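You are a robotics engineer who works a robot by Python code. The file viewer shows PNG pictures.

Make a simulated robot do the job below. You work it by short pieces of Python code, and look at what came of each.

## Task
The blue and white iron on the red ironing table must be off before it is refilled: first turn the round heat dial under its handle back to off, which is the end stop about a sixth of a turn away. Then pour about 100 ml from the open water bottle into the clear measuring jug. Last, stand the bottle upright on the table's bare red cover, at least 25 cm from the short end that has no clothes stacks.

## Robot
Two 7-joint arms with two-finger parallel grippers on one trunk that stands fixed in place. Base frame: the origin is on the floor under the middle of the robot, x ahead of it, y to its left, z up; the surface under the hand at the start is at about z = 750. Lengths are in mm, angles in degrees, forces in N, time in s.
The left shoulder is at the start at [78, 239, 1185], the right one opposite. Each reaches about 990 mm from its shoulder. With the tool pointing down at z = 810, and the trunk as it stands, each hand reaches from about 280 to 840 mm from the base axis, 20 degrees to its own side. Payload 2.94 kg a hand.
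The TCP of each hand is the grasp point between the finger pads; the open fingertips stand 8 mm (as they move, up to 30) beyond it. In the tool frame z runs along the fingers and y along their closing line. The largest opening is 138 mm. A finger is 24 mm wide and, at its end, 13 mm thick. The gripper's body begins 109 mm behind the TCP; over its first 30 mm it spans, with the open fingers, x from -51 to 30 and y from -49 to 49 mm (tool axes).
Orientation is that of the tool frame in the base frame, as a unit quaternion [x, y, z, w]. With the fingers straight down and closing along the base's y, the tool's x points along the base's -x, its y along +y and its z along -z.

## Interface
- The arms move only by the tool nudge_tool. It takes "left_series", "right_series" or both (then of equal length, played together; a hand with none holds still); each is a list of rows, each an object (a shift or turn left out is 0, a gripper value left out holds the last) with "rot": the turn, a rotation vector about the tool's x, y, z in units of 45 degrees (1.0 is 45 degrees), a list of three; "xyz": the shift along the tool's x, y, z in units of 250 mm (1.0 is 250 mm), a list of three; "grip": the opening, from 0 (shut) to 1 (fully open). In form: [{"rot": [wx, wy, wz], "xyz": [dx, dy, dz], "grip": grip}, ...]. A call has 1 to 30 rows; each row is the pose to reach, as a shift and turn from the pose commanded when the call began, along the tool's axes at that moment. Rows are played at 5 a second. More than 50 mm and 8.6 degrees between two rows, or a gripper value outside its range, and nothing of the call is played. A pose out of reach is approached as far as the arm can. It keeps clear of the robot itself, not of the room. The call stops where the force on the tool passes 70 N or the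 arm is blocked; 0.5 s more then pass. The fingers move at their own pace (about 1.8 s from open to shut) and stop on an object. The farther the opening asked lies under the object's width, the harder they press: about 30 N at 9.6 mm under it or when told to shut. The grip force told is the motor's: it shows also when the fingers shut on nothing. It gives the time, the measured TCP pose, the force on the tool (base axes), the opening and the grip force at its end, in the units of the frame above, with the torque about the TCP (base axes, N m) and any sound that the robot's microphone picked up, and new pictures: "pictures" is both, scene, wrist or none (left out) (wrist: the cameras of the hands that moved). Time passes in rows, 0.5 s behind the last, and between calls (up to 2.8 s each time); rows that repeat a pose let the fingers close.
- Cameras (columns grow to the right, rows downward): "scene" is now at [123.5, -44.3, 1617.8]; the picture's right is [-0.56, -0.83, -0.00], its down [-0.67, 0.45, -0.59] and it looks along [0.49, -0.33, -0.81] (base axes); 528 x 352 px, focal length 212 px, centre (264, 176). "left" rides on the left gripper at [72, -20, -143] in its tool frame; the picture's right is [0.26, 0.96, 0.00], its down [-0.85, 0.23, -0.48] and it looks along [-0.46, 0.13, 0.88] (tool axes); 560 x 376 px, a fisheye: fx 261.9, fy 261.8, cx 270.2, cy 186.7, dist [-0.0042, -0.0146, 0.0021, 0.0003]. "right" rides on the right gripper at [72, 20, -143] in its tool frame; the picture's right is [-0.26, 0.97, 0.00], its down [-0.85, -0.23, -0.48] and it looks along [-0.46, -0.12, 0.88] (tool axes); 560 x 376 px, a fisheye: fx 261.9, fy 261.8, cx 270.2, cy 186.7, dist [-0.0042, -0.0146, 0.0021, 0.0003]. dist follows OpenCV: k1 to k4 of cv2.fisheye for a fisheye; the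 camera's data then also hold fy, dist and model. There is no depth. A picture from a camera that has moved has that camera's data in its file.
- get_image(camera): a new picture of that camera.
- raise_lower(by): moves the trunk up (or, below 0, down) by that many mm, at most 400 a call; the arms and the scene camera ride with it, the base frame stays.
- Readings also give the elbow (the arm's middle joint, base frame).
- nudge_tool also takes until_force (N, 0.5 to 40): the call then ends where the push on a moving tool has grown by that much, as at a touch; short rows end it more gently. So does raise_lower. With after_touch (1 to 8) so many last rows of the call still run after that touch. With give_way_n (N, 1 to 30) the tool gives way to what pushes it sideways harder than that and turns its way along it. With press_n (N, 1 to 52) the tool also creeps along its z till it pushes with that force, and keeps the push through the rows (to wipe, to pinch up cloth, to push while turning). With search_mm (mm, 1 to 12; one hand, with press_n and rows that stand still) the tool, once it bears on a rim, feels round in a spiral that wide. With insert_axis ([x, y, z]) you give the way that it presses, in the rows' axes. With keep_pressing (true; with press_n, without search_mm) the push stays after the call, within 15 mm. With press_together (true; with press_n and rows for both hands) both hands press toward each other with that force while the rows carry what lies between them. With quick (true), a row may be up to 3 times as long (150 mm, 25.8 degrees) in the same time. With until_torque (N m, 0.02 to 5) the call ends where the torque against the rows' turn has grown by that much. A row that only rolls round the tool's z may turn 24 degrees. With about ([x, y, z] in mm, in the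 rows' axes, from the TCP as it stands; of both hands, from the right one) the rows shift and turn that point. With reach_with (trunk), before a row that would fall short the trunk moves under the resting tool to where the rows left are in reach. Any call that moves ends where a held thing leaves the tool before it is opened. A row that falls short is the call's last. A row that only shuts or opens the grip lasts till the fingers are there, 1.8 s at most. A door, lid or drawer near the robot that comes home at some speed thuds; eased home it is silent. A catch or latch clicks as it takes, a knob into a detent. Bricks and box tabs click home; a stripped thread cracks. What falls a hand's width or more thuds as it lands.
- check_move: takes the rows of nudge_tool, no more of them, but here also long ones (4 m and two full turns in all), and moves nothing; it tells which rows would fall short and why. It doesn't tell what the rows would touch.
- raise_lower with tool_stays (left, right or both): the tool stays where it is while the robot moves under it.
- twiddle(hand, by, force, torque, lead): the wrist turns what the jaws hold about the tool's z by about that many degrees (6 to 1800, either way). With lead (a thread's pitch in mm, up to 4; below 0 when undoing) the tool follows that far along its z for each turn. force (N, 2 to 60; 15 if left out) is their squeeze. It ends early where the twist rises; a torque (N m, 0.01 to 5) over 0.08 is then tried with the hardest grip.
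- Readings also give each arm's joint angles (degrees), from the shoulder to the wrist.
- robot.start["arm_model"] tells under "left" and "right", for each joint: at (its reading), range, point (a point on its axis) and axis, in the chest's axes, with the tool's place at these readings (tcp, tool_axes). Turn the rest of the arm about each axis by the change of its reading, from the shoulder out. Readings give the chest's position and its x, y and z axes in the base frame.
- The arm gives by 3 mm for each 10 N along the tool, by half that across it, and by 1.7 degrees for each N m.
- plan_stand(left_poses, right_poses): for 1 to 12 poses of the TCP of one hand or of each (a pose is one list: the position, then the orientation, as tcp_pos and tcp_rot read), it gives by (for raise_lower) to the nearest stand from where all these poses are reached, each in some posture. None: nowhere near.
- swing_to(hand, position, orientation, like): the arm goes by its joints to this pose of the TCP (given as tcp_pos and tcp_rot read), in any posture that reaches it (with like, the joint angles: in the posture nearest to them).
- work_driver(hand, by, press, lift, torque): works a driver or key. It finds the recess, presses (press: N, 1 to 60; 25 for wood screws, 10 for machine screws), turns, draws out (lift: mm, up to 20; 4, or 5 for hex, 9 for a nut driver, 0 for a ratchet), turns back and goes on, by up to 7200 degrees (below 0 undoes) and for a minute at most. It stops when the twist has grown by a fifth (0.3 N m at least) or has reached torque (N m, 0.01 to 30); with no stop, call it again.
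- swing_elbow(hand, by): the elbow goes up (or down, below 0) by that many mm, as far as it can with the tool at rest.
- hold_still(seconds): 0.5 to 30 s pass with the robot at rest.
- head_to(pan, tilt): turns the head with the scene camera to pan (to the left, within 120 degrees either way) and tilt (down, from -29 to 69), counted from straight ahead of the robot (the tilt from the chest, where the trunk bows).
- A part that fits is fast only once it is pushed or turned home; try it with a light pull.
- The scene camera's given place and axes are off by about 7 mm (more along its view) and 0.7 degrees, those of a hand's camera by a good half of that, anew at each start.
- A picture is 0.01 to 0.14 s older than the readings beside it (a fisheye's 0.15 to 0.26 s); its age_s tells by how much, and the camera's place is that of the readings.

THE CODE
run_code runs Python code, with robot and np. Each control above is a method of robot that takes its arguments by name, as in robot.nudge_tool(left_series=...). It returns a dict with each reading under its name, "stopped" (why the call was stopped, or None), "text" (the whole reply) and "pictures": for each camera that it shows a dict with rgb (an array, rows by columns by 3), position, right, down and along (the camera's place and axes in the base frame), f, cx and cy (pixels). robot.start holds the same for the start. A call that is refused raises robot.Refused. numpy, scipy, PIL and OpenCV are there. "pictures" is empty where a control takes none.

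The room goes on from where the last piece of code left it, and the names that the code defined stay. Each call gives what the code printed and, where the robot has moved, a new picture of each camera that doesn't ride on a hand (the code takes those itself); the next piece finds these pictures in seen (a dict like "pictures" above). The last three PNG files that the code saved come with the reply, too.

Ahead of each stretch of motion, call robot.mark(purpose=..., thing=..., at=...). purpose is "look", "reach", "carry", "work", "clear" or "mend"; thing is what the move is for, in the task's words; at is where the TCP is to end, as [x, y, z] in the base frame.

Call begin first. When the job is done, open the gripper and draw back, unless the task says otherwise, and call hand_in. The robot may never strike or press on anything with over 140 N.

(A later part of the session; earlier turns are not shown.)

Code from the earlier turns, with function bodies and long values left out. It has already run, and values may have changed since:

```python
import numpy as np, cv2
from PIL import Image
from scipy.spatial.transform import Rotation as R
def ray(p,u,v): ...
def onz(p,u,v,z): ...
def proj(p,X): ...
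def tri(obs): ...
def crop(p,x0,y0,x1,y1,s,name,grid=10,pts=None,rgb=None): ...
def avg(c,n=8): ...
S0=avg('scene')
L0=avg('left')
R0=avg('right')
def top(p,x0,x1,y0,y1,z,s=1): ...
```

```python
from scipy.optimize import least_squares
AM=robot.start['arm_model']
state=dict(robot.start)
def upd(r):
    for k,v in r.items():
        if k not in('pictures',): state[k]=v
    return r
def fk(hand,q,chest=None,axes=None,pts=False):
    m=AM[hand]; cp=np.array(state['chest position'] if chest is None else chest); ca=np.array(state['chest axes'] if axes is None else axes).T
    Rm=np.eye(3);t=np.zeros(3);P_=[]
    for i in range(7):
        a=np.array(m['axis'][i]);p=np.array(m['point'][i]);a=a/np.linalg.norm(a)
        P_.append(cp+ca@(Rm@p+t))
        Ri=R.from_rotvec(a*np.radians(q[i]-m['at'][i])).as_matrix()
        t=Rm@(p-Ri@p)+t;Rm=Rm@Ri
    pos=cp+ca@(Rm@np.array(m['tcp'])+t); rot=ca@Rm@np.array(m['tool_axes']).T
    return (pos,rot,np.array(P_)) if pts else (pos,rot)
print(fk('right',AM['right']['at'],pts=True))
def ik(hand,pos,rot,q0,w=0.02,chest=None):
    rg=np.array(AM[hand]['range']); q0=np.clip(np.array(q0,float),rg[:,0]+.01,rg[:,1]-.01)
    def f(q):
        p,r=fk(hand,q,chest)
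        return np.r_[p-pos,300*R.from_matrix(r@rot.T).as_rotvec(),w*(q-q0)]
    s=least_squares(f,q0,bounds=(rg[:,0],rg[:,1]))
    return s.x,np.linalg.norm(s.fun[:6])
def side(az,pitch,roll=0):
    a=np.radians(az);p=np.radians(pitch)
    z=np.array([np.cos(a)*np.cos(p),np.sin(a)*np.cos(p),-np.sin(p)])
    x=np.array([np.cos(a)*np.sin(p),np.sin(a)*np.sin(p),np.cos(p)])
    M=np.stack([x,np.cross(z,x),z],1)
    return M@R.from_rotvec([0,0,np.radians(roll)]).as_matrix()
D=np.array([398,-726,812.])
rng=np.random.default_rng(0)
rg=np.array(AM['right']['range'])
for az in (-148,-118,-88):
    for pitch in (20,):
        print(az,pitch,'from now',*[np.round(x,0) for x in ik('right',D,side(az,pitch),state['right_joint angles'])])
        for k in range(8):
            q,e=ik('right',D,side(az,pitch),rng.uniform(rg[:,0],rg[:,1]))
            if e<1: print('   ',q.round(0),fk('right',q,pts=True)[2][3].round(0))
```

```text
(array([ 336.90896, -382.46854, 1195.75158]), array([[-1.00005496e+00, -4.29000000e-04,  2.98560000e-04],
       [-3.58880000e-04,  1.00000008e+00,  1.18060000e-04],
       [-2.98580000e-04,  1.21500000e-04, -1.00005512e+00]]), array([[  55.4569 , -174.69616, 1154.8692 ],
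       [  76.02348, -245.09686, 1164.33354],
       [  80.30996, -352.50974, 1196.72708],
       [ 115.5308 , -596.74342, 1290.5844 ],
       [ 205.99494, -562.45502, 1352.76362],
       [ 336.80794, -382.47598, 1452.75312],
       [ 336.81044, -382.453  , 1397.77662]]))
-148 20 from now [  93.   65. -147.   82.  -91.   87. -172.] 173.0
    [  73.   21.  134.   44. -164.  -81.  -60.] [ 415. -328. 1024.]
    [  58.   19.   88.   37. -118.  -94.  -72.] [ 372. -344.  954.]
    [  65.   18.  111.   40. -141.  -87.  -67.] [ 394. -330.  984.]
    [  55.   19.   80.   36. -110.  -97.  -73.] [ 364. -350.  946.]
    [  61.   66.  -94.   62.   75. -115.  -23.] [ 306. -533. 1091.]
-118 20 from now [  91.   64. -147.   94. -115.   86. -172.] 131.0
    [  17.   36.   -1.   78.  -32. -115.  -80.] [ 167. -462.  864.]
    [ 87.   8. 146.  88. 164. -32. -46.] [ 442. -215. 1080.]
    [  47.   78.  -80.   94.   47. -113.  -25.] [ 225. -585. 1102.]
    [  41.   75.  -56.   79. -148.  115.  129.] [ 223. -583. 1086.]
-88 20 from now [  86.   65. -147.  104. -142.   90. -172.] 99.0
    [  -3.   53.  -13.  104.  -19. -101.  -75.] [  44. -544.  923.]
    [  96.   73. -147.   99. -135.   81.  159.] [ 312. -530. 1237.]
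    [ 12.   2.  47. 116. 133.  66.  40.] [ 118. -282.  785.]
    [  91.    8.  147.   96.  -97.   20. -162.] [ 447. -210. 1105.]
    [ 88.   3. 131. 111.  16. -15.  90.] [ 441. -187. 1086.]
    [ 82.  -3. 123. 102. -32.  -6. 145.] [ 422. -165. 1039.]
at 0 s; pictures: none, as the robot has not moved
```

```python
print('wall foot',onz(R0,87,155,0),onz(R0,108,141,0))
Rv=side(-118,15); Pv=D-110*Rv[:,2]+[0,0,15]
print(Pv)
for q0 in ([45,10,80,80,-110,-70,-70],[30,20,40,80,-70,-95,-75],[70,10,120,80,-140,-50,-65],[41,75,-56,79,-148,115,129],[87,8,146,88,-16,32,134]):
    q,e=ik('right',Pv,Rv,q0); print('target',q.round(0),round(e,1),fk('right',q,pts=True)[2][3].round(0))
    qq=q.copy()
    for az in (-118,-135,-150,-118,-100,-85):
        qq,e=ik('right',D,side(az,15),qq); print('     ',az,qq.round(0),round(e,1),fk('right',qq,pts=True)[2][3].round(0))
    qs=np.array(state['right_joint angles'])
    for t in np.linspace(0,1,7):
        p,r,pp=fk('right',qs+(q-qs)*t,pts=True); print('   t',round(t,2),p.round(0),r[:,2].round(2),'elb',pp[3].round(0),'wr',pp[5].round(0))
```

```text
wall foot [  422.89693943 -1648.77741059     0.        ] [  398.27913815 -1426.51050513     0.        ]
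[ 447.88221779 -632.18519285  855.47009496]
target [  52.  -11.   74.   76. -117.  -71.  -93.] 0.0 [ 324. -163.  894.]
      -118 [  46.   -3.   77.   72. -113.  -63.  -92.] 0.0 [ 311. -225.  871.]
      -135 [  52.    8.   81.   52. -117.  -82.  -80.] 0.0 [ 346. -288.  907.]
      -150 [  56.   23.   86.   26. -118. -101.  -66.] 0.0 [ 363. -373.  958.]
      -118 [  45.   -2.   75.   72. -110.  -65.  -93.] 0.0 [ 305. -229.  866.]
      -100 [  39.  -10.   73.   87. -100.  -45. -106.] 0.0 [ 263. -186.  842.]
      -85 [  32.  -14.   69.   97.  -79.  -32. -127.] 0.0 [ 225. -171.  825.]
   t 0.0 [ 337. -382. 1196.] [ 0. -0. -1.] elb [ 116. -597. 1291.] wr [ 337. -382. 1453.]
   t 0.17 [ 497. -255. 1295.] [ 0.54  0.53 -0.66] elb [ 213. -591. 1220.] wr [ 359. -391. 1464.]
   t 0.33 [ 559. -244. 1492.] [0.66 0.73 0.16] elb [ 292. -551. 1139.] wr [ 388. -431. 1450.]
   t 0.5 [ 571. -425. 1602.] [0.53 0.24 0.82] elb [ 347. -482. 1056.] wr [ 435. -486. 1392.]
   t 0.67 [ 578. -666. 1473.] [ 0.32 -0.56  0.77] elb [ 371. -388.  981.] wr [ 496. -522. 1276.]
   t 0.83 [ 551. -759. 1156.] [ 0.01 -0.98  0.18] elb [ 364. -279.  925.] wr [ 549. -506. 1110.]
   t 1.0 [ 448. -632.  855.] [-0.45 -0.85 -0.26] elb [ 324. -163.  894.] wr [ 564. -413.  922.]
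target [  31.    8.   26.   74.  -79. -102.  -97.] 0.0 [ 251. -294.  832.]
      -118 [ 25.  14.  31.  71. -73. -93. -93.] 0.0 [ 216. -338.  824.]
      -135 [  36.   19.   35.   51.  -74. -104.  -82.] 0.0 [ 280. -364.  870.]
      -150 [  48.   28.   39.   25.  -71. -112.  -66.] 0.0 [ 337. -401.  942.]
      -118 [ 24.  16.  27.  71. -69. -95. -92.] 0.0 [ 208. -352.  825.]
      -100 [  12.   14.   23.   87.  -63.  -83. -100.] 0.0 [ 130. -347.  799.]
      -85 [   2.   15.   20.   98.  -56.  -72. -105.] 0.0 [  62. -354.  794.]
   t 0.0 [ 337. -382. 1196.] [ 0. -0. -1.] elb [ 116. -597. 1291.] wr [ 337. -382. 1453.]
   t 0.17 [ 505. -254. 1245.] [ 0.43  0.56 -0.71] elb [ 196. -596. 1222.] wr [ 395. -397. 1427.]
   t 0.33 [ 620. -225. 1380.] [0.65 0.76 0.  ] elb [ 257. -573. 1137.] wr [ 452. -420. 1380.]
   t 0.5 [ 690. -360. 1464.] [0.72 0.32 0.62] elb [ 292. -529. 1045.] wr [ 506. -443. 1305.]
   t 0.67 [ 702. -575. 1371.] [ 0.6  -0.45  0.66] elb [ 301. -465.  957.] wr [ 549. -458. 1200.]
   t 0.83 [ 618. -700. 1116.] [ 0.18 -0.97  0.18] elb [ 286. -385.  883.] wr [ 572. -452. 1069.]
   t 1.0 [ 448. -632.  855.] [-0.45 -0.85 -0.26] elb [ 251. -294.  832.] wr [ 564. -413.  922.]
target [  75.  -13.  115.   81. -152.  -52.  -75.] 0.0 [ 388. -119.  996.]
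      -118 [  67.   -3.  116.   77. -151.  -43.  -74.] 0.0 [ 386. -191.  959.]
      -135 [  68.    8.  119.   58. -154.  -67.  -68.] 0.0 [ 402. -261.  979.]
      -150 [  66.   23.  124.   32. -157.  -91.  -60.] 0.0 [ 391. -355.  992.]
      -118 [  67.   -3.  115.   77. -151.  -43.  -74.] 0.0 [ 386. -191.  959.]
      -100 [  65.  -11.  115.   92. -147.  -18.  -80.] 0.0 [ 359. -147.  938.]
      -85 [  62.  -14.  117.  102. -144.    5.  -82.] 0.0 [ 341. -134.  923.]
   t 0.0 [ 337. -382. 1196.] [ 0. -0. -1.] elb [ 116. -597. 1291.] wr [ 337. -382. 1453.]
   t 0.17 [ 483. -266. 1353.] [ 0.67  0.47 -0.57] elb [ 215. -588. 1231.] wr [ 309. -388. 1498.]
   t 0.33 [ 472. -296. 1602.] [0.69 0.61 0.38] elb [ 303. -544. 1170.] wr [ 294. -454. 1505.]
   t 0.5 [ 410. -542. 1689.] [0.33 0.02 0.94] elb [ 374. -469. 1111.] wr [ 325. -546. 1446.]
   t 0.67 [ 421. -793. 1487.] [ 0.05 -0.74  0.67] elb [ 416. -366. 1059.] wr [ 408. -603. 1314.]
   t 0.83 [ 467. -819. 1132.] [-0.17 -0.99  0.03] elb [ 423. -245. 1020.] wr [ 509. -566. 1125.]
   t 1.0 [ 448. -632.  855.] [-0.45 -0.85 -0.26] elb [ 388. -119.  996.] wr [ 564. -413.  922.]
target [  78.   67. -104.   77. -121.  115.  145.] 0.0 [ 335. -518. 1162.]
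      -118 [  71.   73. -107.   73. -125.  103.  143.] 0.0 [ 299. -547. 1149.]
      -135 [  68.   66. -103.   52. -117.  108.  138.] 0.0 [ 321. -526. 1116.]
      -150 [  65.   57.  -99.   26. -113.  112.  129.] 0.0 [ 346. -489. 1071.]
      -118 [  69.   73. -104.   73. -127.  104.  143.] 0.0 [ 294. -550. 1145.]
      -100 [  71.   79. -108.   91. -139.  100.  146.] 0.0 [ 267. -568. 1169.]
      -85 [  71.   84. -112.  103. -153.   96.  147.] 0.0 [ 241. -582. 1185.]
   t 0.0 [ 337. -382. 1196.] [ 0. -0. -1.] elb [ 116. -597. 1291.] wr [ 337. -382. 1453.]
   t 0.17 [ 390. -417. 1129.] [-0.11 -0.05 -0.99] elb [ 156. -598. 1264.] wr [ 419. -405. 1384.]
   t 0.33 [ 424. -450. 1050.] [-0.25 -0.14 -0.96] elb [ 196. -593. 1239.] wr [ 488. -413. 1296.]
   t 0.5 [ 440. -486.  971.] [-0.37 -0.29 -0.88] elb [ 235. -582. 1216.] wr [ 536. -411. 1197.]
   t 0.67 [ 442. -528.  906.] [-0.47 -0.48 -0.74] elb [ 271. -565. 1195.] wr [ 563. -405. 1096.]
   t 0.83 [ 441. -578.  865.] [-0.51 -0.68 -0.53] elb [ 305. -543. 1177.] wr [ 570. -403. 1001.]
   t 1.0 [ 448. -632.  855.] [-0.45 -0.85 -0.26] elb [ 335. -518. 1162.] wr [ 564. -413.  922.]
target [100.   8. 143.  82. -17.  49. 123.] 0.0 [ 451. -188. 1167.]
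      -118 [ 91.  16. 140.  78. -18.  40. 124.] 0.0 [ 451. -260. 1120.]
      -135 [ 86.  24. 141.  60.  -9.  63. 118.] 0.0 [ 441. -321. 1111.]
      -150 [ 78.  33. 140.  37.  -0.  87. 116.] 0.0 [ 412. -391. 1078.]
      -118 [ 91.  16. 140.  78. -19.  40. 125.] 0.0 [ 451. -261. 1121.]
      -100 [ 87.   4. 132.  93. -25.  16. 135.] 0.0 [ 441. -195. 1081.]
      -85 [ 74.  -8. 116. 104. -21.  -7. 141.] 0.0 [ 396. -148.  993.]
   t 0.0 [ 337. -382. 1196.] [ 0. -0. -1.] elb [ 116. -597. 1291.] wr [ 337. -382. 1453.]
   t 0.17 [ 335. -266. 1354.] [ 0.39  0.54 -0.75] elb [ 197. -590. 1253.] wr [ 235. -405. 1546.]
   t 0.33 [ 203. -273. 1505.] [ 0.23  0.96 -0.15] elb [ 277. -558. 1222.] wr [ 143. -520. 1542.]
   t 0.5 [  63. -442. 1535.] [-0.32  0.86  0.41] elb [ 351. -500. 1198.] wr [ 146. -661. 1431.]
   t 0.67 [  60. -669. 1395.] [-0.8   0.22  0.56] elb [ 412. -416. 1182.] wr [ 265. -726. 1250.]
   t 0.83 [ 228. -772. 1133.] [-0.82 -0.51  0.27] elb [ 449. -309. 1172.] wr [ 439. -642. 1064.]
   t 1.0 [ 448. -632.  855.] [-0.45 -0.85 -0.26] elb [ 451. -188. 1167.] wr [ 564. -413.  922.]
at 0 s; pictures: none, as the robot has not moved
```

```python
Rv=side(-118,16); Pv=D-105*Rv[:,2]+[0,0,12]
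q,e=ik('right',Pv,Rv,[85,60,-120,80,-115,105,140]); print(q.round(0),e)
qs=np.array(state['right_joint angles']); low=[]
for t in np.linspace(0,1,21):
    p,r=fk('right',qs+(q-qs)*t)
    low.append(min((p+r@np.array(v))[2] for v in ([12,85,8],[12,-85,8],[-12,85,8],[-12,-85,8],[0,100,-50],[0,-100,-50],[-51,49,-109],[-51,-49,-109],[95,20,-143])))
print(np.round(low))
assert min(low)>795 and e<1
robot.mark(purpose='reach',thing='heat dial of the iron',at=Pv.round().tolist())
r=upd(robot.swing_to(hand='right',position=Pv.tolist(),orientation=R.from_matrix(Rv).as_quat().tolist(),like=q.tolist()))
print(r['text'])
R1=avg('right'); S1=avg('scene')
crop(R1,0,0,560,376,3,'a.png',grid=50)
u,v=proj(R1,D)[0].astype(int); print(u,v)
crop(R1,u-60,v-45,u+60,v+45,10,'b.png')
```

```text
[  86.   65. -119.   76. -112.  108.  148.] 0.0007049910007560175
[1188. 1167. 1143. 1116. 1087. 1058. 1029. 1003.  980.  963.  937.  900.
  866.  836.  812.  795.  784.  783.  793.  812.  834.]
Traceback (most recent call last):
  File "code7", line 9, in <module>
    assert min(low)>795 and e<1
           ^^^^^^^^^^^^^^^^^^^^
AssertionError
at 0 s; pictures: none, as the robot has not moved
```

```python
Rv=side(-118,16); Pv=D-105*Rv[:,2]+[0,0,40]
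q,e=ik('right',Pv,Rv,[90,60,-124,80,-108,105,145]); print(q.round(0),e)
qs=np.array(state['right_joint angles']); low=[]
for t in np.linspace(0,1,21):
    p,r=fk('right',qs+(q-qs)*t)
    low.append(min((p+r@np.array(v))[2] for v in ([12,85,8],[12,-85,8],[-12,85,8],[-12,-85,8],[0,100,-50],[0,-100,-50],[-51,49,-109],[-51,-49,-109],[95,20,-143])))
print(np.round(low))
assert min(low)>800 and e<1
robot.mark(purpose='reach',thing='heat dial of the iron',at=Pv.round().tolist())
r=upd(robot.swing_to(hand='right',position=Pv.tolist(),orientation=R.from_matrix(Rv).as_quat().tolist(),like=q.tolist()))
print(r['text'])
R1=avg('right'); S1=avg('scene')
crop(R1,0,0,560,376,3,'a.png',grid=50)
u,v=proj(R1,D)[0].astype(int); print(u,v)
crop(R1,u-60,v-45,u+60,v+45,10,'b.png')
```

```text
[  92.   66. -126.   79. -109.  107.  148.] 0.0005155034500308633
[1188. 1167. 1143. 1116. 1088. 1059. 1031. 1005.  984.  967.  945.  909.
  876.  847.  825.  809.  800.  802.  814.  836.  862.]
clock: 6.5
left_tcp_pos: [623.8, -90.1, 1236.3]
left_tcp_rot: [0.0, 1.0, 0.001, 0.0]
left_ft_force: [0.3, -0.2, 0.6]
left_ft_torque: [-0.01, 0.03, 0.01]
left_width: 137.6
left_grip_force: 0.0
left_joint angles: [120.2, 17.6, -57.0, 52.1, 100.8, -115.1, 66.4]
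left_elbow: [409.0, 158.2, 1343.2]
right_tcp_pos: [446.5, -636.9, 880.3]
right_tcp_rot: [-0.413, 0.684, -0.31, -0.516]
right_ft_force: [0.1, 0.5, 0.3]
right_ft_torque: [0.0, 0.0, 0.01]
right_width: 137.7
right_grip_force: 0.1
right_joint angles: [90.2, 66.6, -122.4, 78.4, -110.7, 108.0, 147.2]
right_elbow: [350.7, -499.6, 1211.1]
trunk travel left (down, up): [-329.0, 405.0]
chest position: [36.1, -0.1, 1158.5]
chest axes: [[0.995, 0.0, -0.0996], [0.0, 1.0, 0.0004], [0.0996, -0.0004, 0.995]]
head pan, tilt: [-34.0, 54.0]
278 163
at 7 s; pictures: scene, a.png, b.png
```

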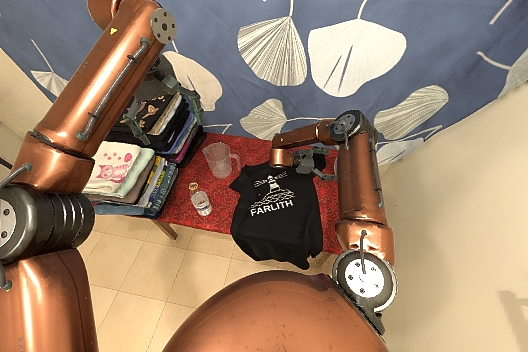

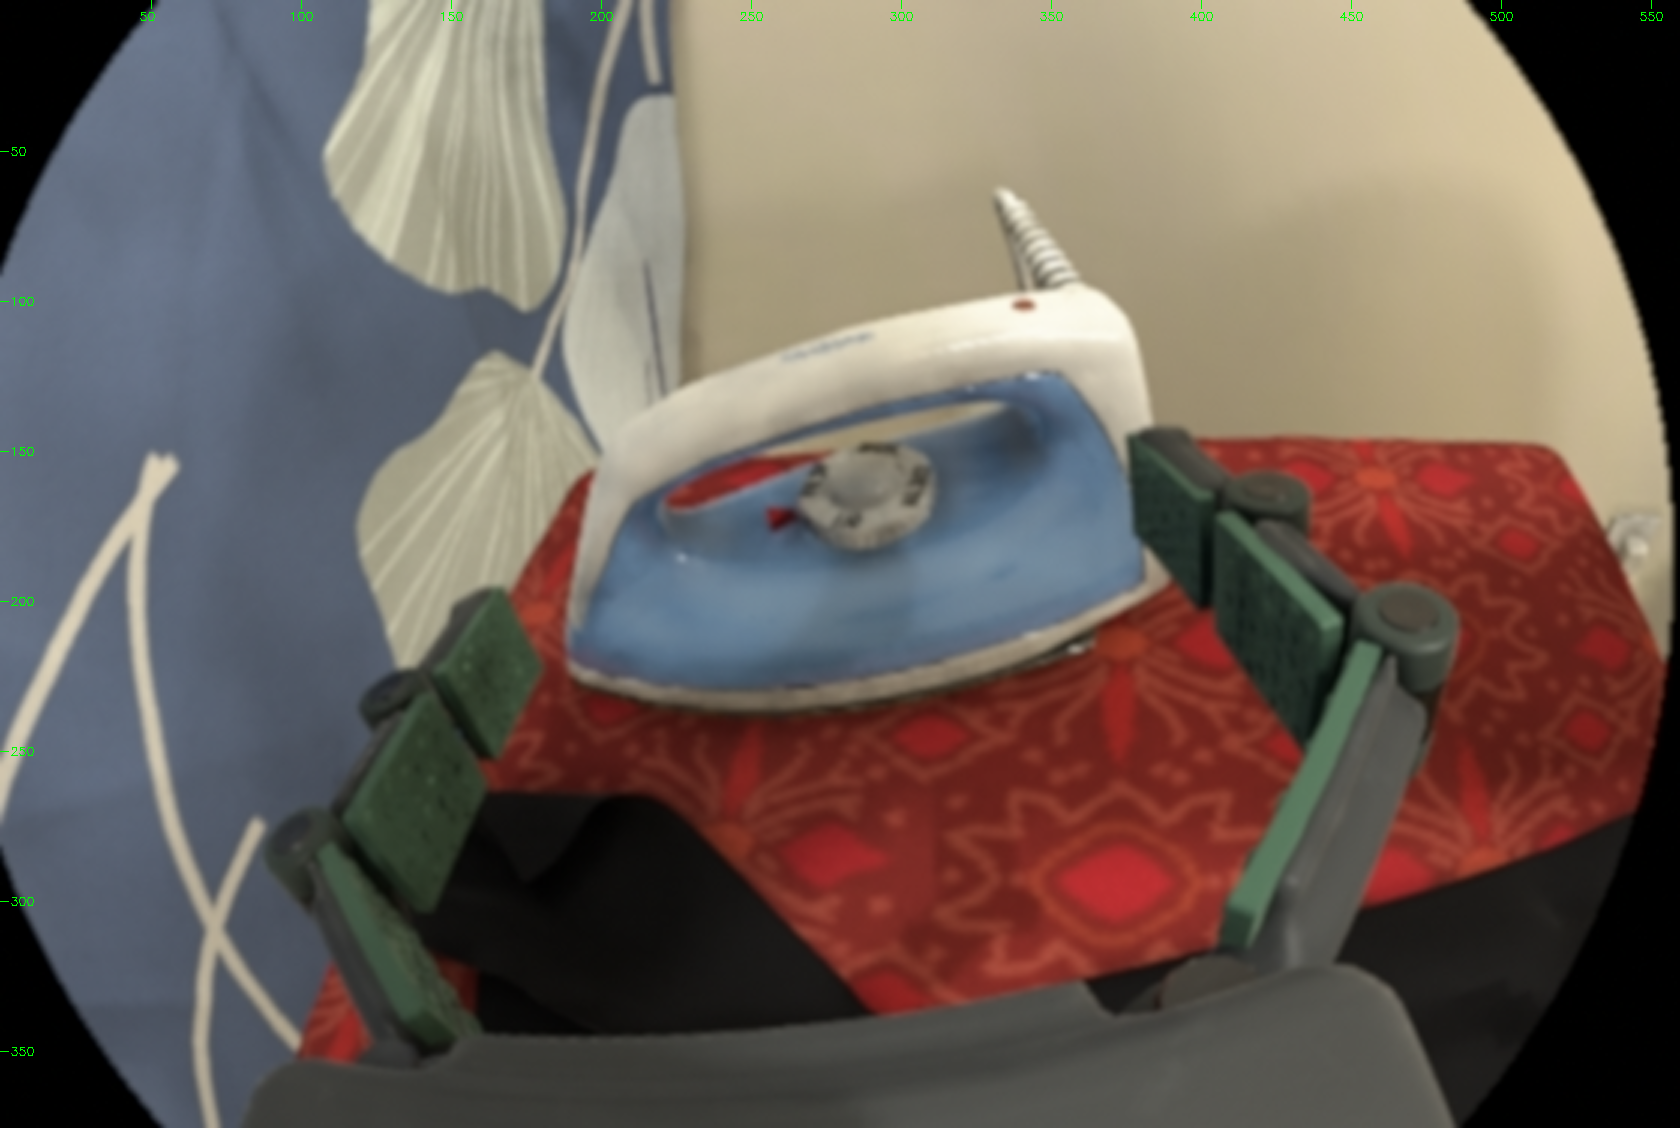

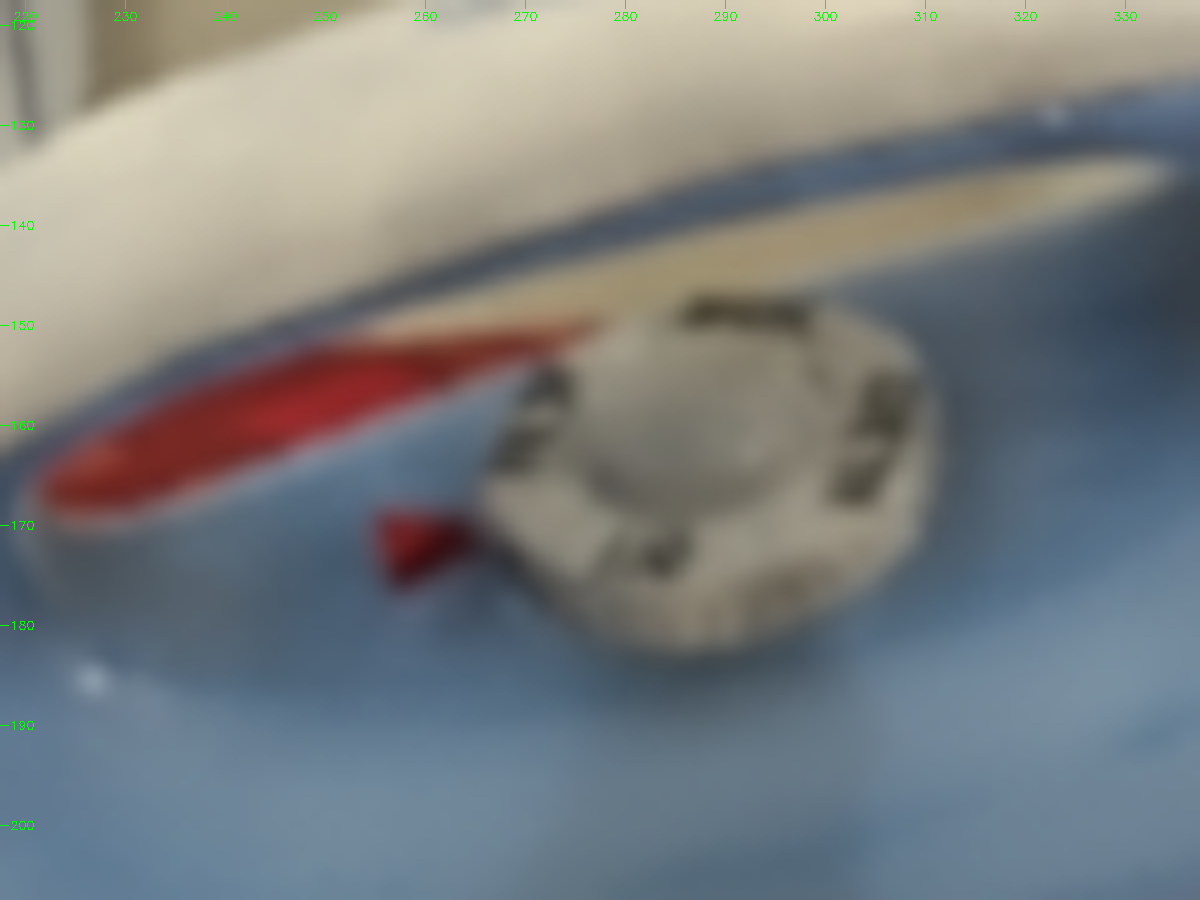

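```python
R1=avg('right',24)
print('red mark',tri([(R1,259,171.7),(R0,136.7,172)]))
print('lamp',tri([(R1,340.5,101.2),(R0,122,142)]))
print('dome',tri([(R1,287,159),(R0,137,160.5)]))
print('label',tri([(R1,283,172.5),(R0,141.3,165)]),tri([(R1,304.5,161),(R0,139.3,154.5)]))
print('flower',tri([(R1,373.5,214.5),(R0,165.5,123.5)]),tri([(R1,309.5,245),(R0,170,154)]),tri([(R1,373,294),(R0,199,141)]))
a=top(R1,360,440,-765,-685,816,10)
Image.fromarray(a).save('a.png')
Image.fromarray(np.hstack([top(R1,100,600,-900,-450,752,1.6),top(R0,100,600,-900,-450,752,1.6)])).save('b.png')
from scipy.ndimage import gaussian_filter
def deblur(rgb,sig=1.3,n=40):
    x=(rgb/255.)**1.0+1e-3;e=x.copy()
    for i in range(n):
        e*=gaussian_filter(x/gaussian_filter(e,(sig,sig,0)),(sig,sig,0))
    return (np.clip(e,0,1)*255).astype(np.uint8)
R1d=dict(R1);R1d['rgb']=deblur(R1['rgb'],1.3,80)
crop(R1d,245,130,325,200,13,'c.png')
```

```text
red mark (array([ 418.30725546, -743.50887242,  804.28883783]), [2.3, 2.3])
lamp (array([ 326.3102684 , -701.28748467,  865.26729496]), [3.3, 3.3])
dome (array([ 389.37640028, -721.93236215,  815.26730792]), [0.6, 0.6])
label (array([ 403.02532885, -715.59129855,  811.16616703]), [3.4, 3.4]) (array([ 377.42665897, -708.51825181,  813.26039642]), [1.8, 1.8])
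flower (array([ 339.75833927, -642.76420694,  748.41223147]), [2.8, 2.8]) (array([ 417.97269709, -664.60741097,  745.4542853 ]), [2.9, 2.9]) (array([ 408.14828543, -574.91969118,  752.63874502]), [2.9, 2.9])
at 7 s; pictures: a.png, b.png, c.png
```

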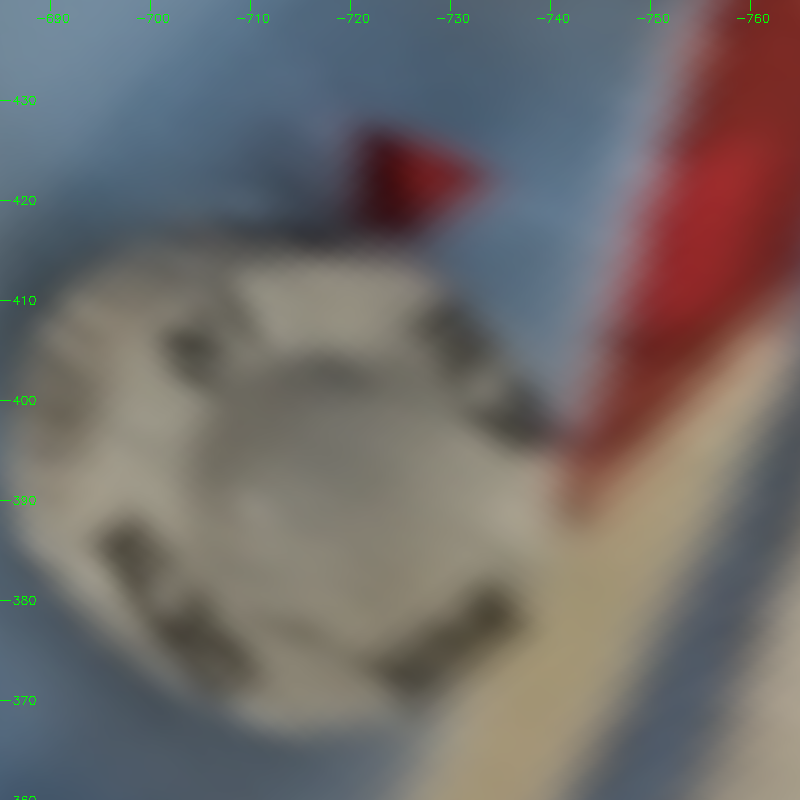

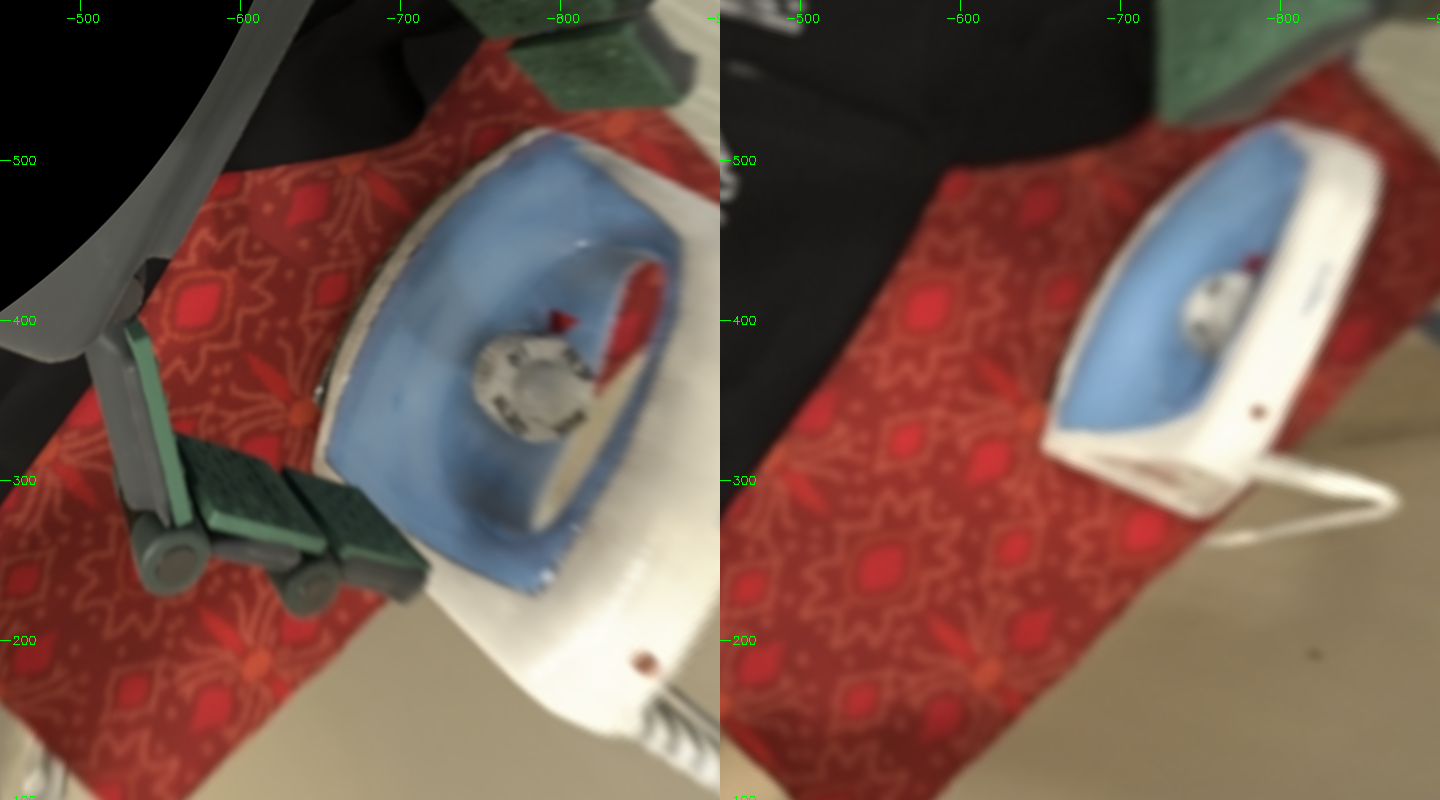

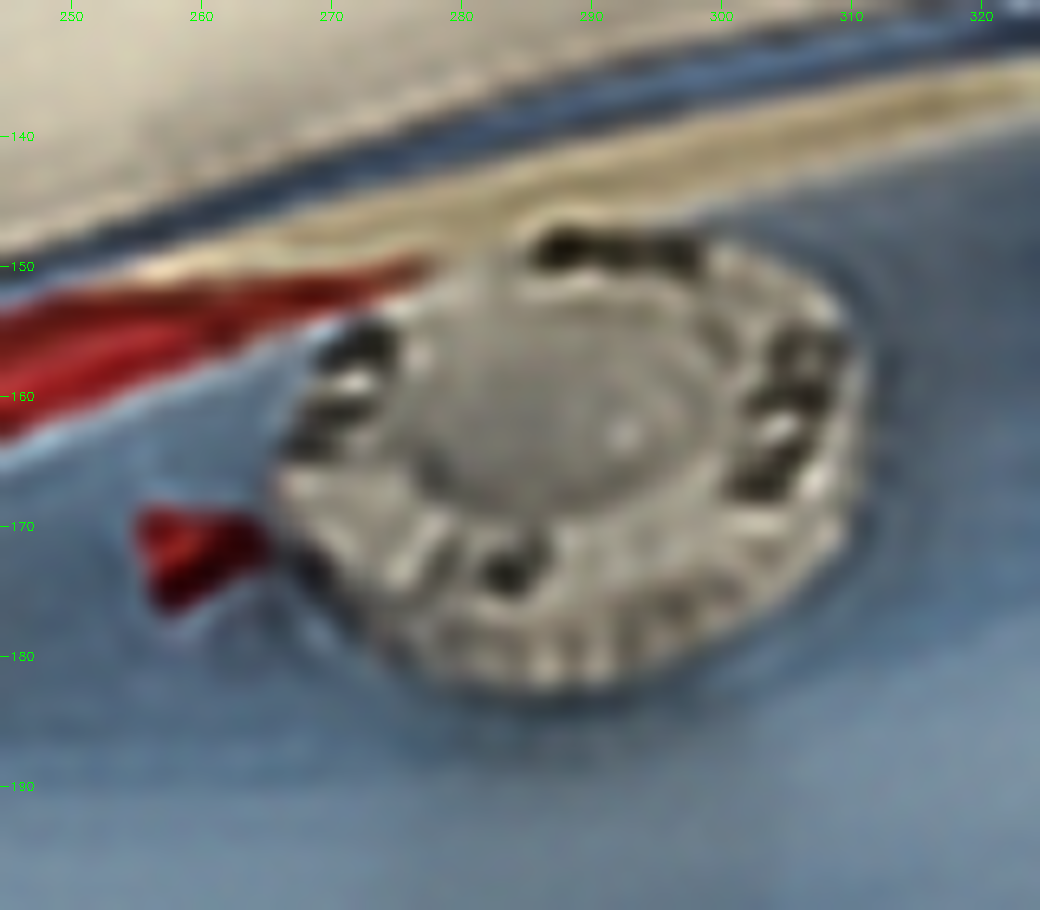

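```python
def pose(h,s=None):
    s=state if s is None else s
    return np.array(s[h+'_tcp_pos'],float),R.from_quat(s[h+'_tcp_rot']).as_matrix()
def rawtop(p,cx,cy,h,z,s=1):
    xs=cx-np.arange(-h,h+.01,1/s);ys=cy-np.arange(-h,h+.01,1/s)
    X,Y=np.meshgrid(xs,ys,indexing='ij')
    uv=proj(p,np.stack([X.ravel(),Y.ravel(),np.full(X.size,z)],1)).astype(np.float32)
    return cv2.remap(p['rgb'],uv[:,0].reshape(X.shape),uv[:,1].reshape(X.shape),cv2.INTER_CUBIC).astype(np.float32)
def isred(im): return (im[...,0]>1.6*im[...,1])&(im[...,0]>50)&(im[...,1]<1.75*im[...,2]+8)
def match(pa,pb,z=752,h=24,srch=16,step=30,thr=.8,bl=1.5):
    out=[]
    for x in np.arange(80,1100,step):
        for y in np.arange(-930,120,step):
            if not(590<x-y<1400 and x+y>-470): continue
            a=rawtop(pa,x,y,h,z)
            if isred(a).mean()<.985: continue
            b=rawtop(pb,x,y,h+srch,z)
            if isred(b[srch:-srch,srch:-srch]).mean()<.97: continue
            f=lambda im:(gaussian_filter(im,(bl,bl,0))-gaussian_filter(im,(10,10,0)))
            c=cv2.matchTemplate(f(b),f(a),cv2.TM_CCOEFF_NORMED)
            i,j=np.unravel_index(c.argmax(),c.shape)
            if c.max()<thr or min(i,j)==0 or max(i,j)==2*srch: continue
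            di=.5*(c[i-1,j]-c[i+1,j])/(c[i-1,j]-2*c[i,j]+c[i+1,j]);dj=.5*(c[i,j-1]-c[i,j+1])/(c[i,j-1]-2*c[i,j]+c[i,j+1])
            out.append(np.r_[proj(pa,[x,y,z])[0],proj(pb,[x-(i+di-srch),y-(j+dj-srch),z])[0],x,y,-(i+di-srch),-(j+dj-srch)])
    return np.array(out)
V=dict(R0=(R0,'r'),R1=(R1,'r'),L0=(L0,'l'),S0=(S0,'s'),S1=(S1,'s'))
M={}
for a,b in [('R1','R0'),('R0','L0'),('R0','S0'),('L0','S0')]:
    M[a,b]=match(V[a][0],V[b][0]); m=M[a,b]; print(a,b,len(m),np.median(m[:,6:],0).round(1),m[:,6:].std(0).round(1))
p,r=pose('right')
tips=[p+r@np.array([x,y,8]) for y in(68.85,-68.85) for x in(12,-12)]
uv=proj(R1,tips);print(uv)
crop(R1,355,125,475,260,8,'a.png',pts=uv);crop(R1,100,175,210,310,8,'b.png',pts=uv)
```

```text
R1 R0 16 [-5.6 -5.4] [1.7 0.9]
R0 L0 34 [-11.8   2.7] [1.8 3.3]
R0 S0 49 [6.  3.6] [2.7 1.5]
L0 S0 40 [12.   5.3] [2.2 1.6]
[[368.06905009 136.65714297]
 [371.69292606 169.88625368]
 [167.96583779 187.14879243]
 [181.76403686 214.96565069]]
at 7 s; pictures: a.png, b.png
```

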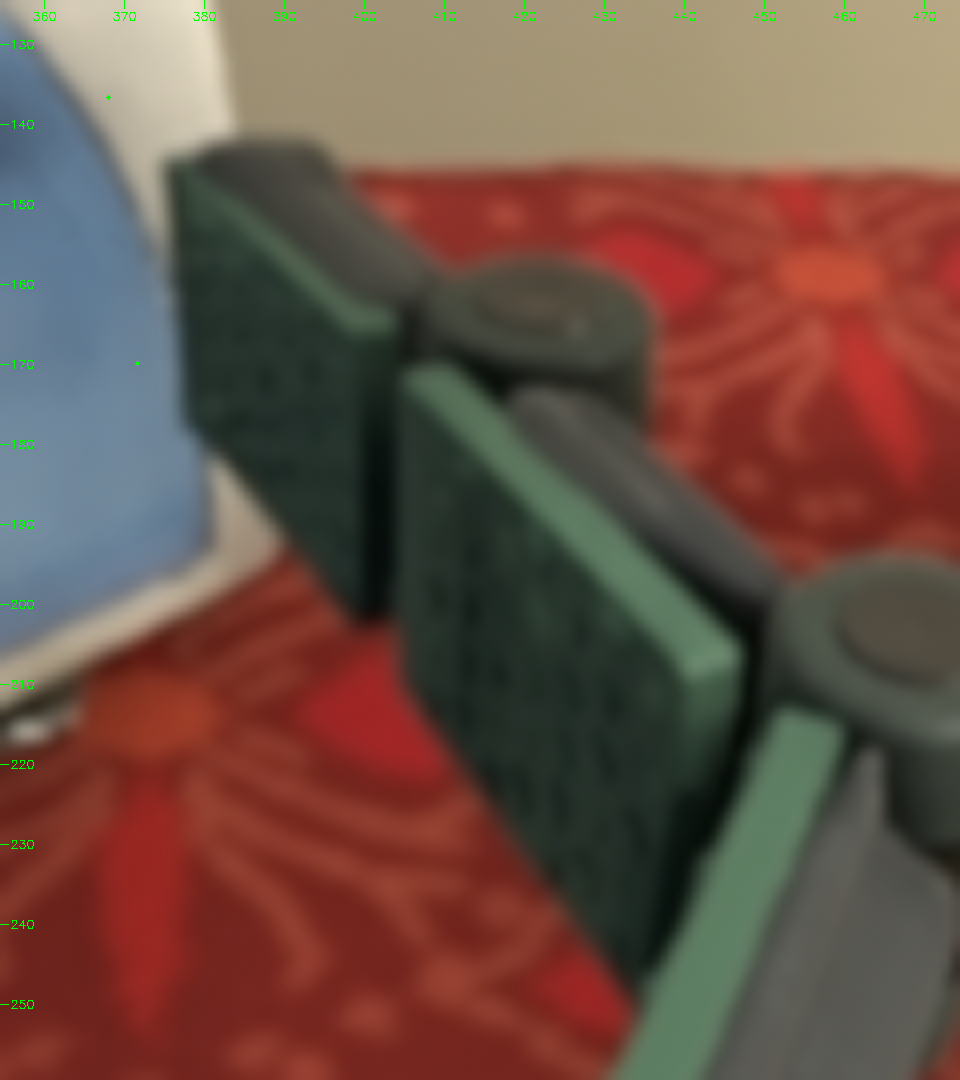

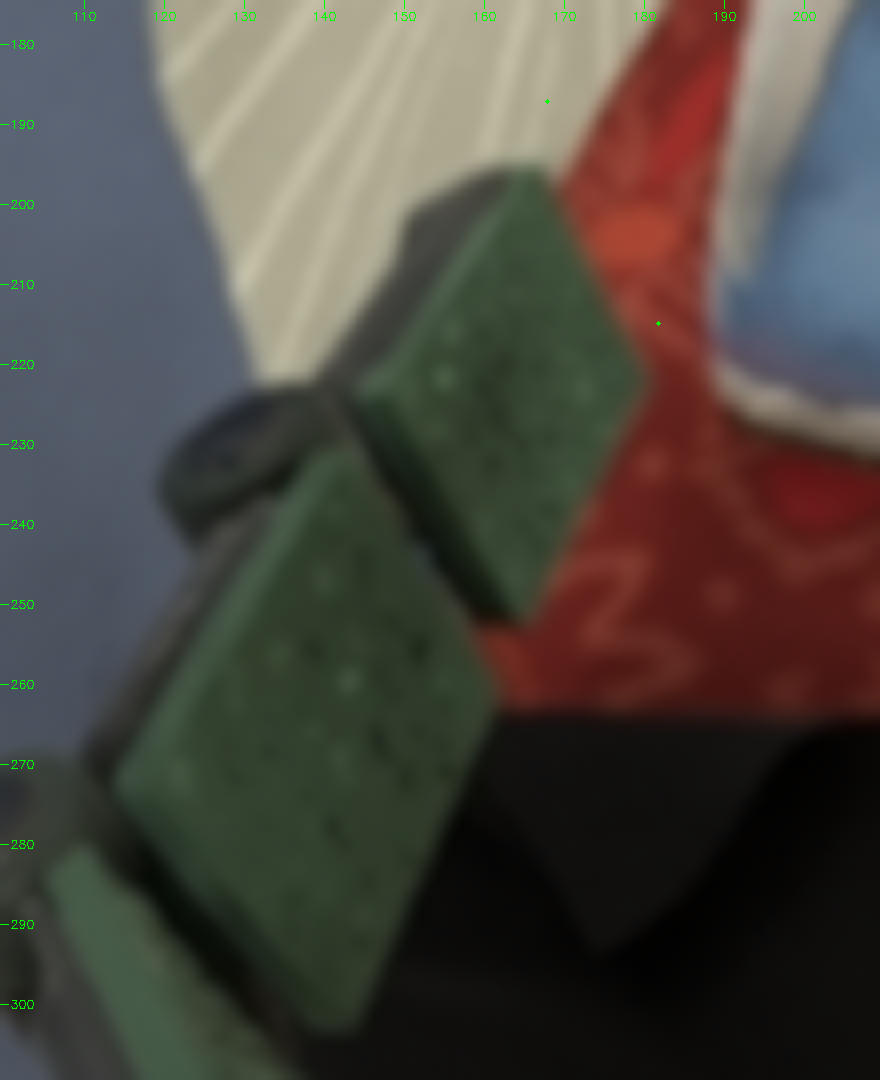

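```python
def corr(p,e):
    A=np.stack([p['right'],p['down'],p['along']],1); q=dict(p)
    q['position']=p['position']+A@e[:3]; B=A@R.from_rotvec(np.radians(e[3:])).as_matrix()
    q['right'],q['down'],q['along']=B.T; return q
def onzs(p,uv,z): return np.array([onz(p,u,v,z) for u,v in uv])
pR1=pose('right'); pL0=pose('left',robot.start)
tipR=np.array([[375.2,144.7],[377.7,177.3],[167.3,195],[180.8,222]])
tipL=np.array([[369.7,186.3],[356.3,212],[170.3,135.5],[167,167.5]])
extra=[[('R1',340.5,101.2),('R0',122,142),('S0',361.1,177)],[('R1',259,171.7),('R0',136.7,172),('S0',347.3,167.5)],[('S0',192.8,185.7),('L0',278,110.7)]]
def res(x):
    E=dict(r=x[:6],l=x[6:12],s=x[12:18]);z=x[18];zt=x[19]
    C={k:corr(p,E[c]) for k,(p,c) in V.items()}
    o=[x[:3]/3,x[3:6]/.35,x[6:9]/3,x[9:12]/.35,x[12:15]/6,x[15:18]/.6,[(z-750)/6,(zt-8)/1.5]]
    for (a,b),m in M.items():
        o.append(((onzs(C[a],m[:,:2],z)-onzs(C[b],m[:,2:4],z))[:,:2]/(1.0 if a[0]==b[0]=='R' else 2.5)).ravel())
    for k,(p,r),t,w in(('R1',pR1,tipR,.8),('L0',pL0,tipL,1.5)):
        o.append(((proj(C[k],[p+r@np.array([xx,y,zt]) for y in(68.85,-68.85) for xx in(12,-12)])-t)/w).ravel())
    for ob in extra:
        X,_=tri([(C[k],u,v) for k,u,v in ob])
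        for k,u,v in ob:o.append((proj(C[k],X)[0]-[u,v])/.6)
    return np.concatenate(o)
s=least_squares(res,np.r_[np.zeros(18),750,8],loss='soft_l1',diff_step=None,x_scale=1);x=s.x
print(x.round(2),s.cost,len(s.fun)); print(np.sqrt(np.diag(np.linalg.inv(s.jac.T@s.jac))).round(2))
E=dict(r=x[:6],l=x[6:12],s=x[12:18]);ZT=x[18]
C={k:corr(p,E[c]) for k,(p,c) in V.items()}
print(s.fun[-32:].round(1))
for ob in extra: print(tri([(C[k],u,v) for k,u,v in ob]))
print('label',tri([(C['R1'],283.7,173),(C['R0'],141.3,165)]),tri([(C['R1'],304.5,161),(C['R0'],139.3,154.5)]))
print('brand',tri([(C['R1'],275,115),(C['R0'],123.8,171)]))
print('tip',tri([(C['R1'],189,221),(C['R0'],146,201)]))
Image.fromarray(np.hstack([top(C['R1'],360,440,-765,-685,810,8),top(C['R0'],360,440,-765,-685,810,8)])).save('a.png')
crop(R1d,175,85,395,245,6,'b.png')
```

```text
[-1.5900e+00 -4.8100e+00  4.9800e+00 -6.0000e-02 -6.0000e-02 -4.1000e-01
  7.2000e-01  2.8200e+00 -2.0500e+00 -1.6000e-01 -4.0000e-02 -1.2000e-01
 -9.0000e-02 -3.8900e+00 -1.4400e+00 -3.7000e-01  4.5000e-01  9.0000e-02
  7.5056e+02  6.9700e+00] 10.5911326951447 330
[0.51 0.56 0.52 0.1  0.11 0.13 0.75 0.93 1.25 0.22 0.13 0.13 3.57 2.96
 1.43 0.16 0.2  0.13 1.41 0.74]
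[-0.5 -0.8 -0.1  0.9 -0.2 -1.2  0.7  0.5  0.2 -0.6  0.   0.8  0.1 -0.2
 -0.1  0.5 -0.2 -0.1  0.3 -0.   0.1  0.   0.1  0.   0.2  0.4  0.2  0.1
 -0.   0.  -0.1 -0.1]
(array([ 326.6088987 , -702.74953811,  866.64346589]), [0.2, 0.3, 0.2])
(array([ 417.50449347, -741.48390888,  809.14617976]), [0.1, 0.7, 0.6])
(array([636.36035875, -72.94211836, 946.77277343]), [0.1, 0.1])
label (array([ 401.8864383 , -715.34228271,  814.0742951 ]), [1.1, 1.1]) (array([ 376.77682047, -709.3328148 ,  815.86987167]), [1.0, 1.0])
brand (array([ 387.18421836, -728.6810851 ,  870.65057737]), [0.2, 0.2])
tip (array([ 517.88968073, -790.51925302,  760.79835918]), [1.9, 1.9])
at 7 s; pictures: a.png, b.png
```

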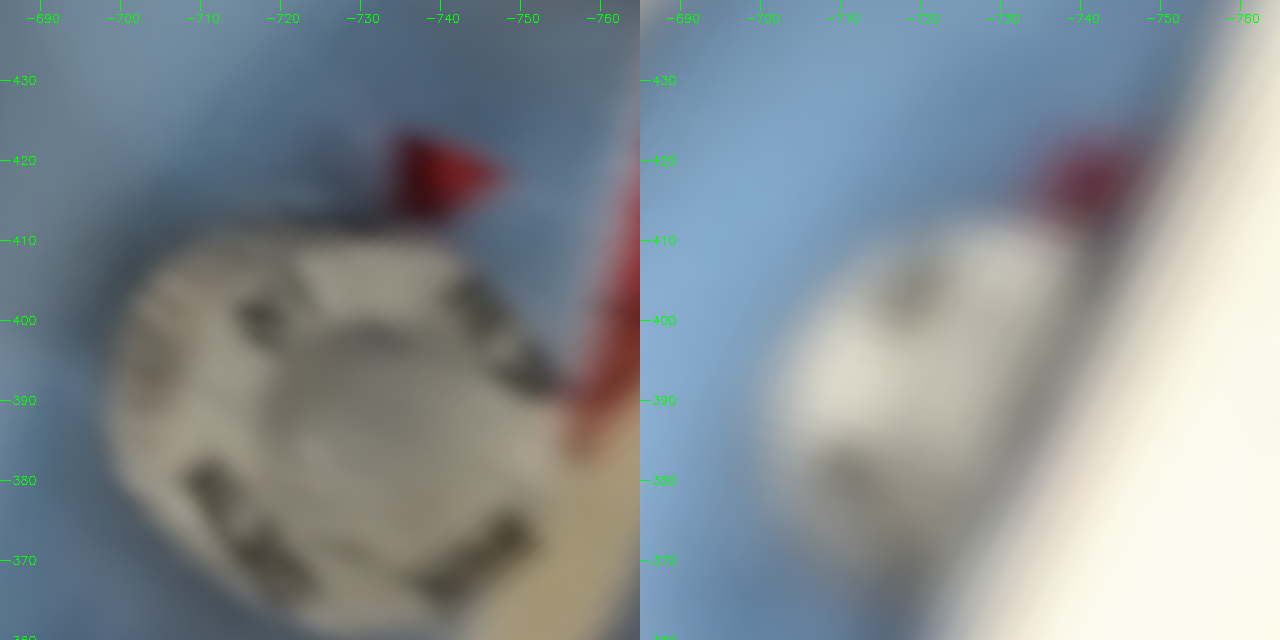

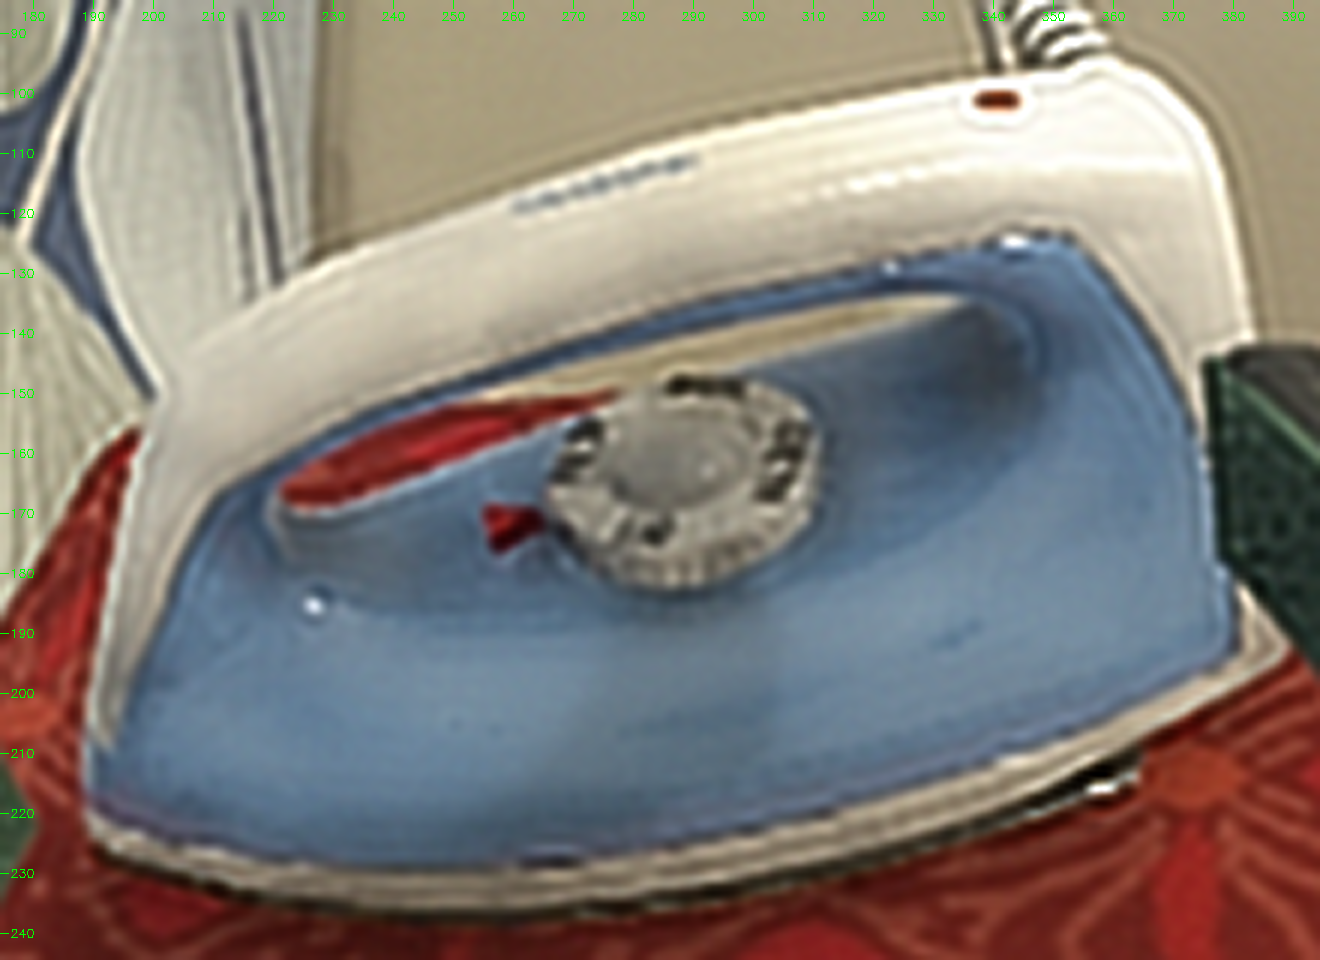

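```python
ia=np.radians(-23.5); eu=np.array([np.cos(ia),np.sin(ia),0]); ev=np.array([-np.sin(ia),np.cos(ia),0]); O=np.array([387.2,-728.6,0])
def onplane(p,u,v,off=0):
    o,d=ray(p,u,v);X=o+d*((O+off*ev-o)@ev)/(d@ev); return X
def loc(X): return np.round([(X-O)@eu,(X-O)@ev,X[2]],1)
c=C['R1']; print('cam',loc(c['position']))
for n,(u,v,off) in dict(center=(287.5,160.5,0),front=(265.5,167,0),rear=(310.5,156,0),neartop=(290,176.5,23),nearbot=(290,183,24),fartop=(287,147.5,-23),ptr_far=(255,169,-4),ptr_near=(257,173,4),ptr_nearb=(257,176.7,4),ptr_tip=(265,171,0),win_front=(220,168,0),win_rear=(347,143,0),under=(280,143,5),under2=(280,143,10),underF=(250,152.5,7),underR=(310,135.5,7),sil=(260,157.5,-25),sil2=(310,143.5,-28)).items():
    print(n,loc(onplane(c,u,v,off)))
for z in (812,814,816):
    print(z,[loc(onz(c,u,v,z))[:2] for u,v in[(271,159.5),(292,149),(304.5,161),(282,172.5)]],[loc(onz(C['R0'],u,v,z))[:2] for u,v in[(139.3,154.5),(141.3,165),(145.3,160.5),(137,150.7),(137,169.7)]])
Sd=dict(C['S0'])
Image.fromarray(np.hstack([top(C['R1'],350,430,-765,-685,813,6),top(C['R0'],350,430,-765,-685,813,6),top(Sd,350,430,-765,-685,813,6)])).save('a.png')
# finger geometry in tool frame
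p,r=pR1
def intool(u,v,ax,val):
    o,d=ray(c,u,v);o=r.T@(o-p);d=r.T@d;return (o+d*(val-o[ax])/d[ax]).round(1)
for n,uv in dict(pad1end=(399,166),pad2start=(405,173),pad2end=(440,209),pad3start=(452,213),pad3end=(409,300),tipouter=(394,143),kn1=(421,163),kn1out=(436,165),kn2=(468,203),kn2out=(485,203)).items(): print(n,intool(*uv,0,12))
```

```text
cam [  7.  219.9 990.3]
center [-2.000e-01 -0.000e+00  8.129e+02]
front [ 24.6  -0.  812.7]
rear [-25.7   0.  810.1]
neartop [  2.3  23.  810.4]
nearbot [  4.1  24.  802.6]
fartop [ -4.2 -23.  812.9]
ptr_far [ 36.6  -4.  811. ]
ptr_near [ 35.1   4.  811.3]
ptr_nearb [ 36.5   4.  806.3]
ptr_tip [ 26.6   0.  807.5]
win_front [ 70.7  -0.  829.1]
win_rear [-68.6  -0.  813.9]
under [  2.7   5.  841.1]
under2 [  2.8  10.  844.6]
underF [ 33.9   7.  841.8]
underR [-28.1   7.  841.4]
sil [ 29.  -25.  808.5]
sil2 [-32.1 -28.  805.8]
812 [array([ 16.9, -10.9]), array([ -9.1, -18.9]), array([-17.2,   7.6]), array([ 9.1, 15.4])] [array([-16.4,  12.4]), array([10.2, 16.1]), array([-2.8, 27.8]), array([-25.3,   6.6]), array([24.4,  2.9])]
814 [array([16.8, -8.3]), array([ -8.9, -16.2]), array([-16.9,  10. ]), array([ 9. , 17.7])] [array([-17.3,  13.4]), array([ 9.2, 17.1]), array([-3.8, 28.8]), array([-26.2,   7.7]), array([23.3,  4. ])]
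816 [array([16.7, -5.7]), array([ -8.8, -13.5]), array([-16.7,  12.4]), array([ 9., 20.])] [array([-18.2,  14.5]), array([ 8.2, 18.1]), array([-4.8, 29.8]), array([-27.1,   8.8]), array([22.2,  5.1])]
pad1end [ 12.   69.7 -26.4]
pad2start [ 12.   69.3 -34.3]
pad2end [ 12.   70.  -66.3]
pad3start [ 12.   73.3 -70.6]
pad3end [ 12.   41.8 -99.6]
tipouter [12.  80.   2.3]
kn1 [ 12.   81.7 -28.7]
kn1out [ 12.   87.9 -34.2]
kn2 [ 12.   83.4 -68.2]
kn2out [ 12.   90.6 -71.7]
at 7 s; pictures: a.png
```

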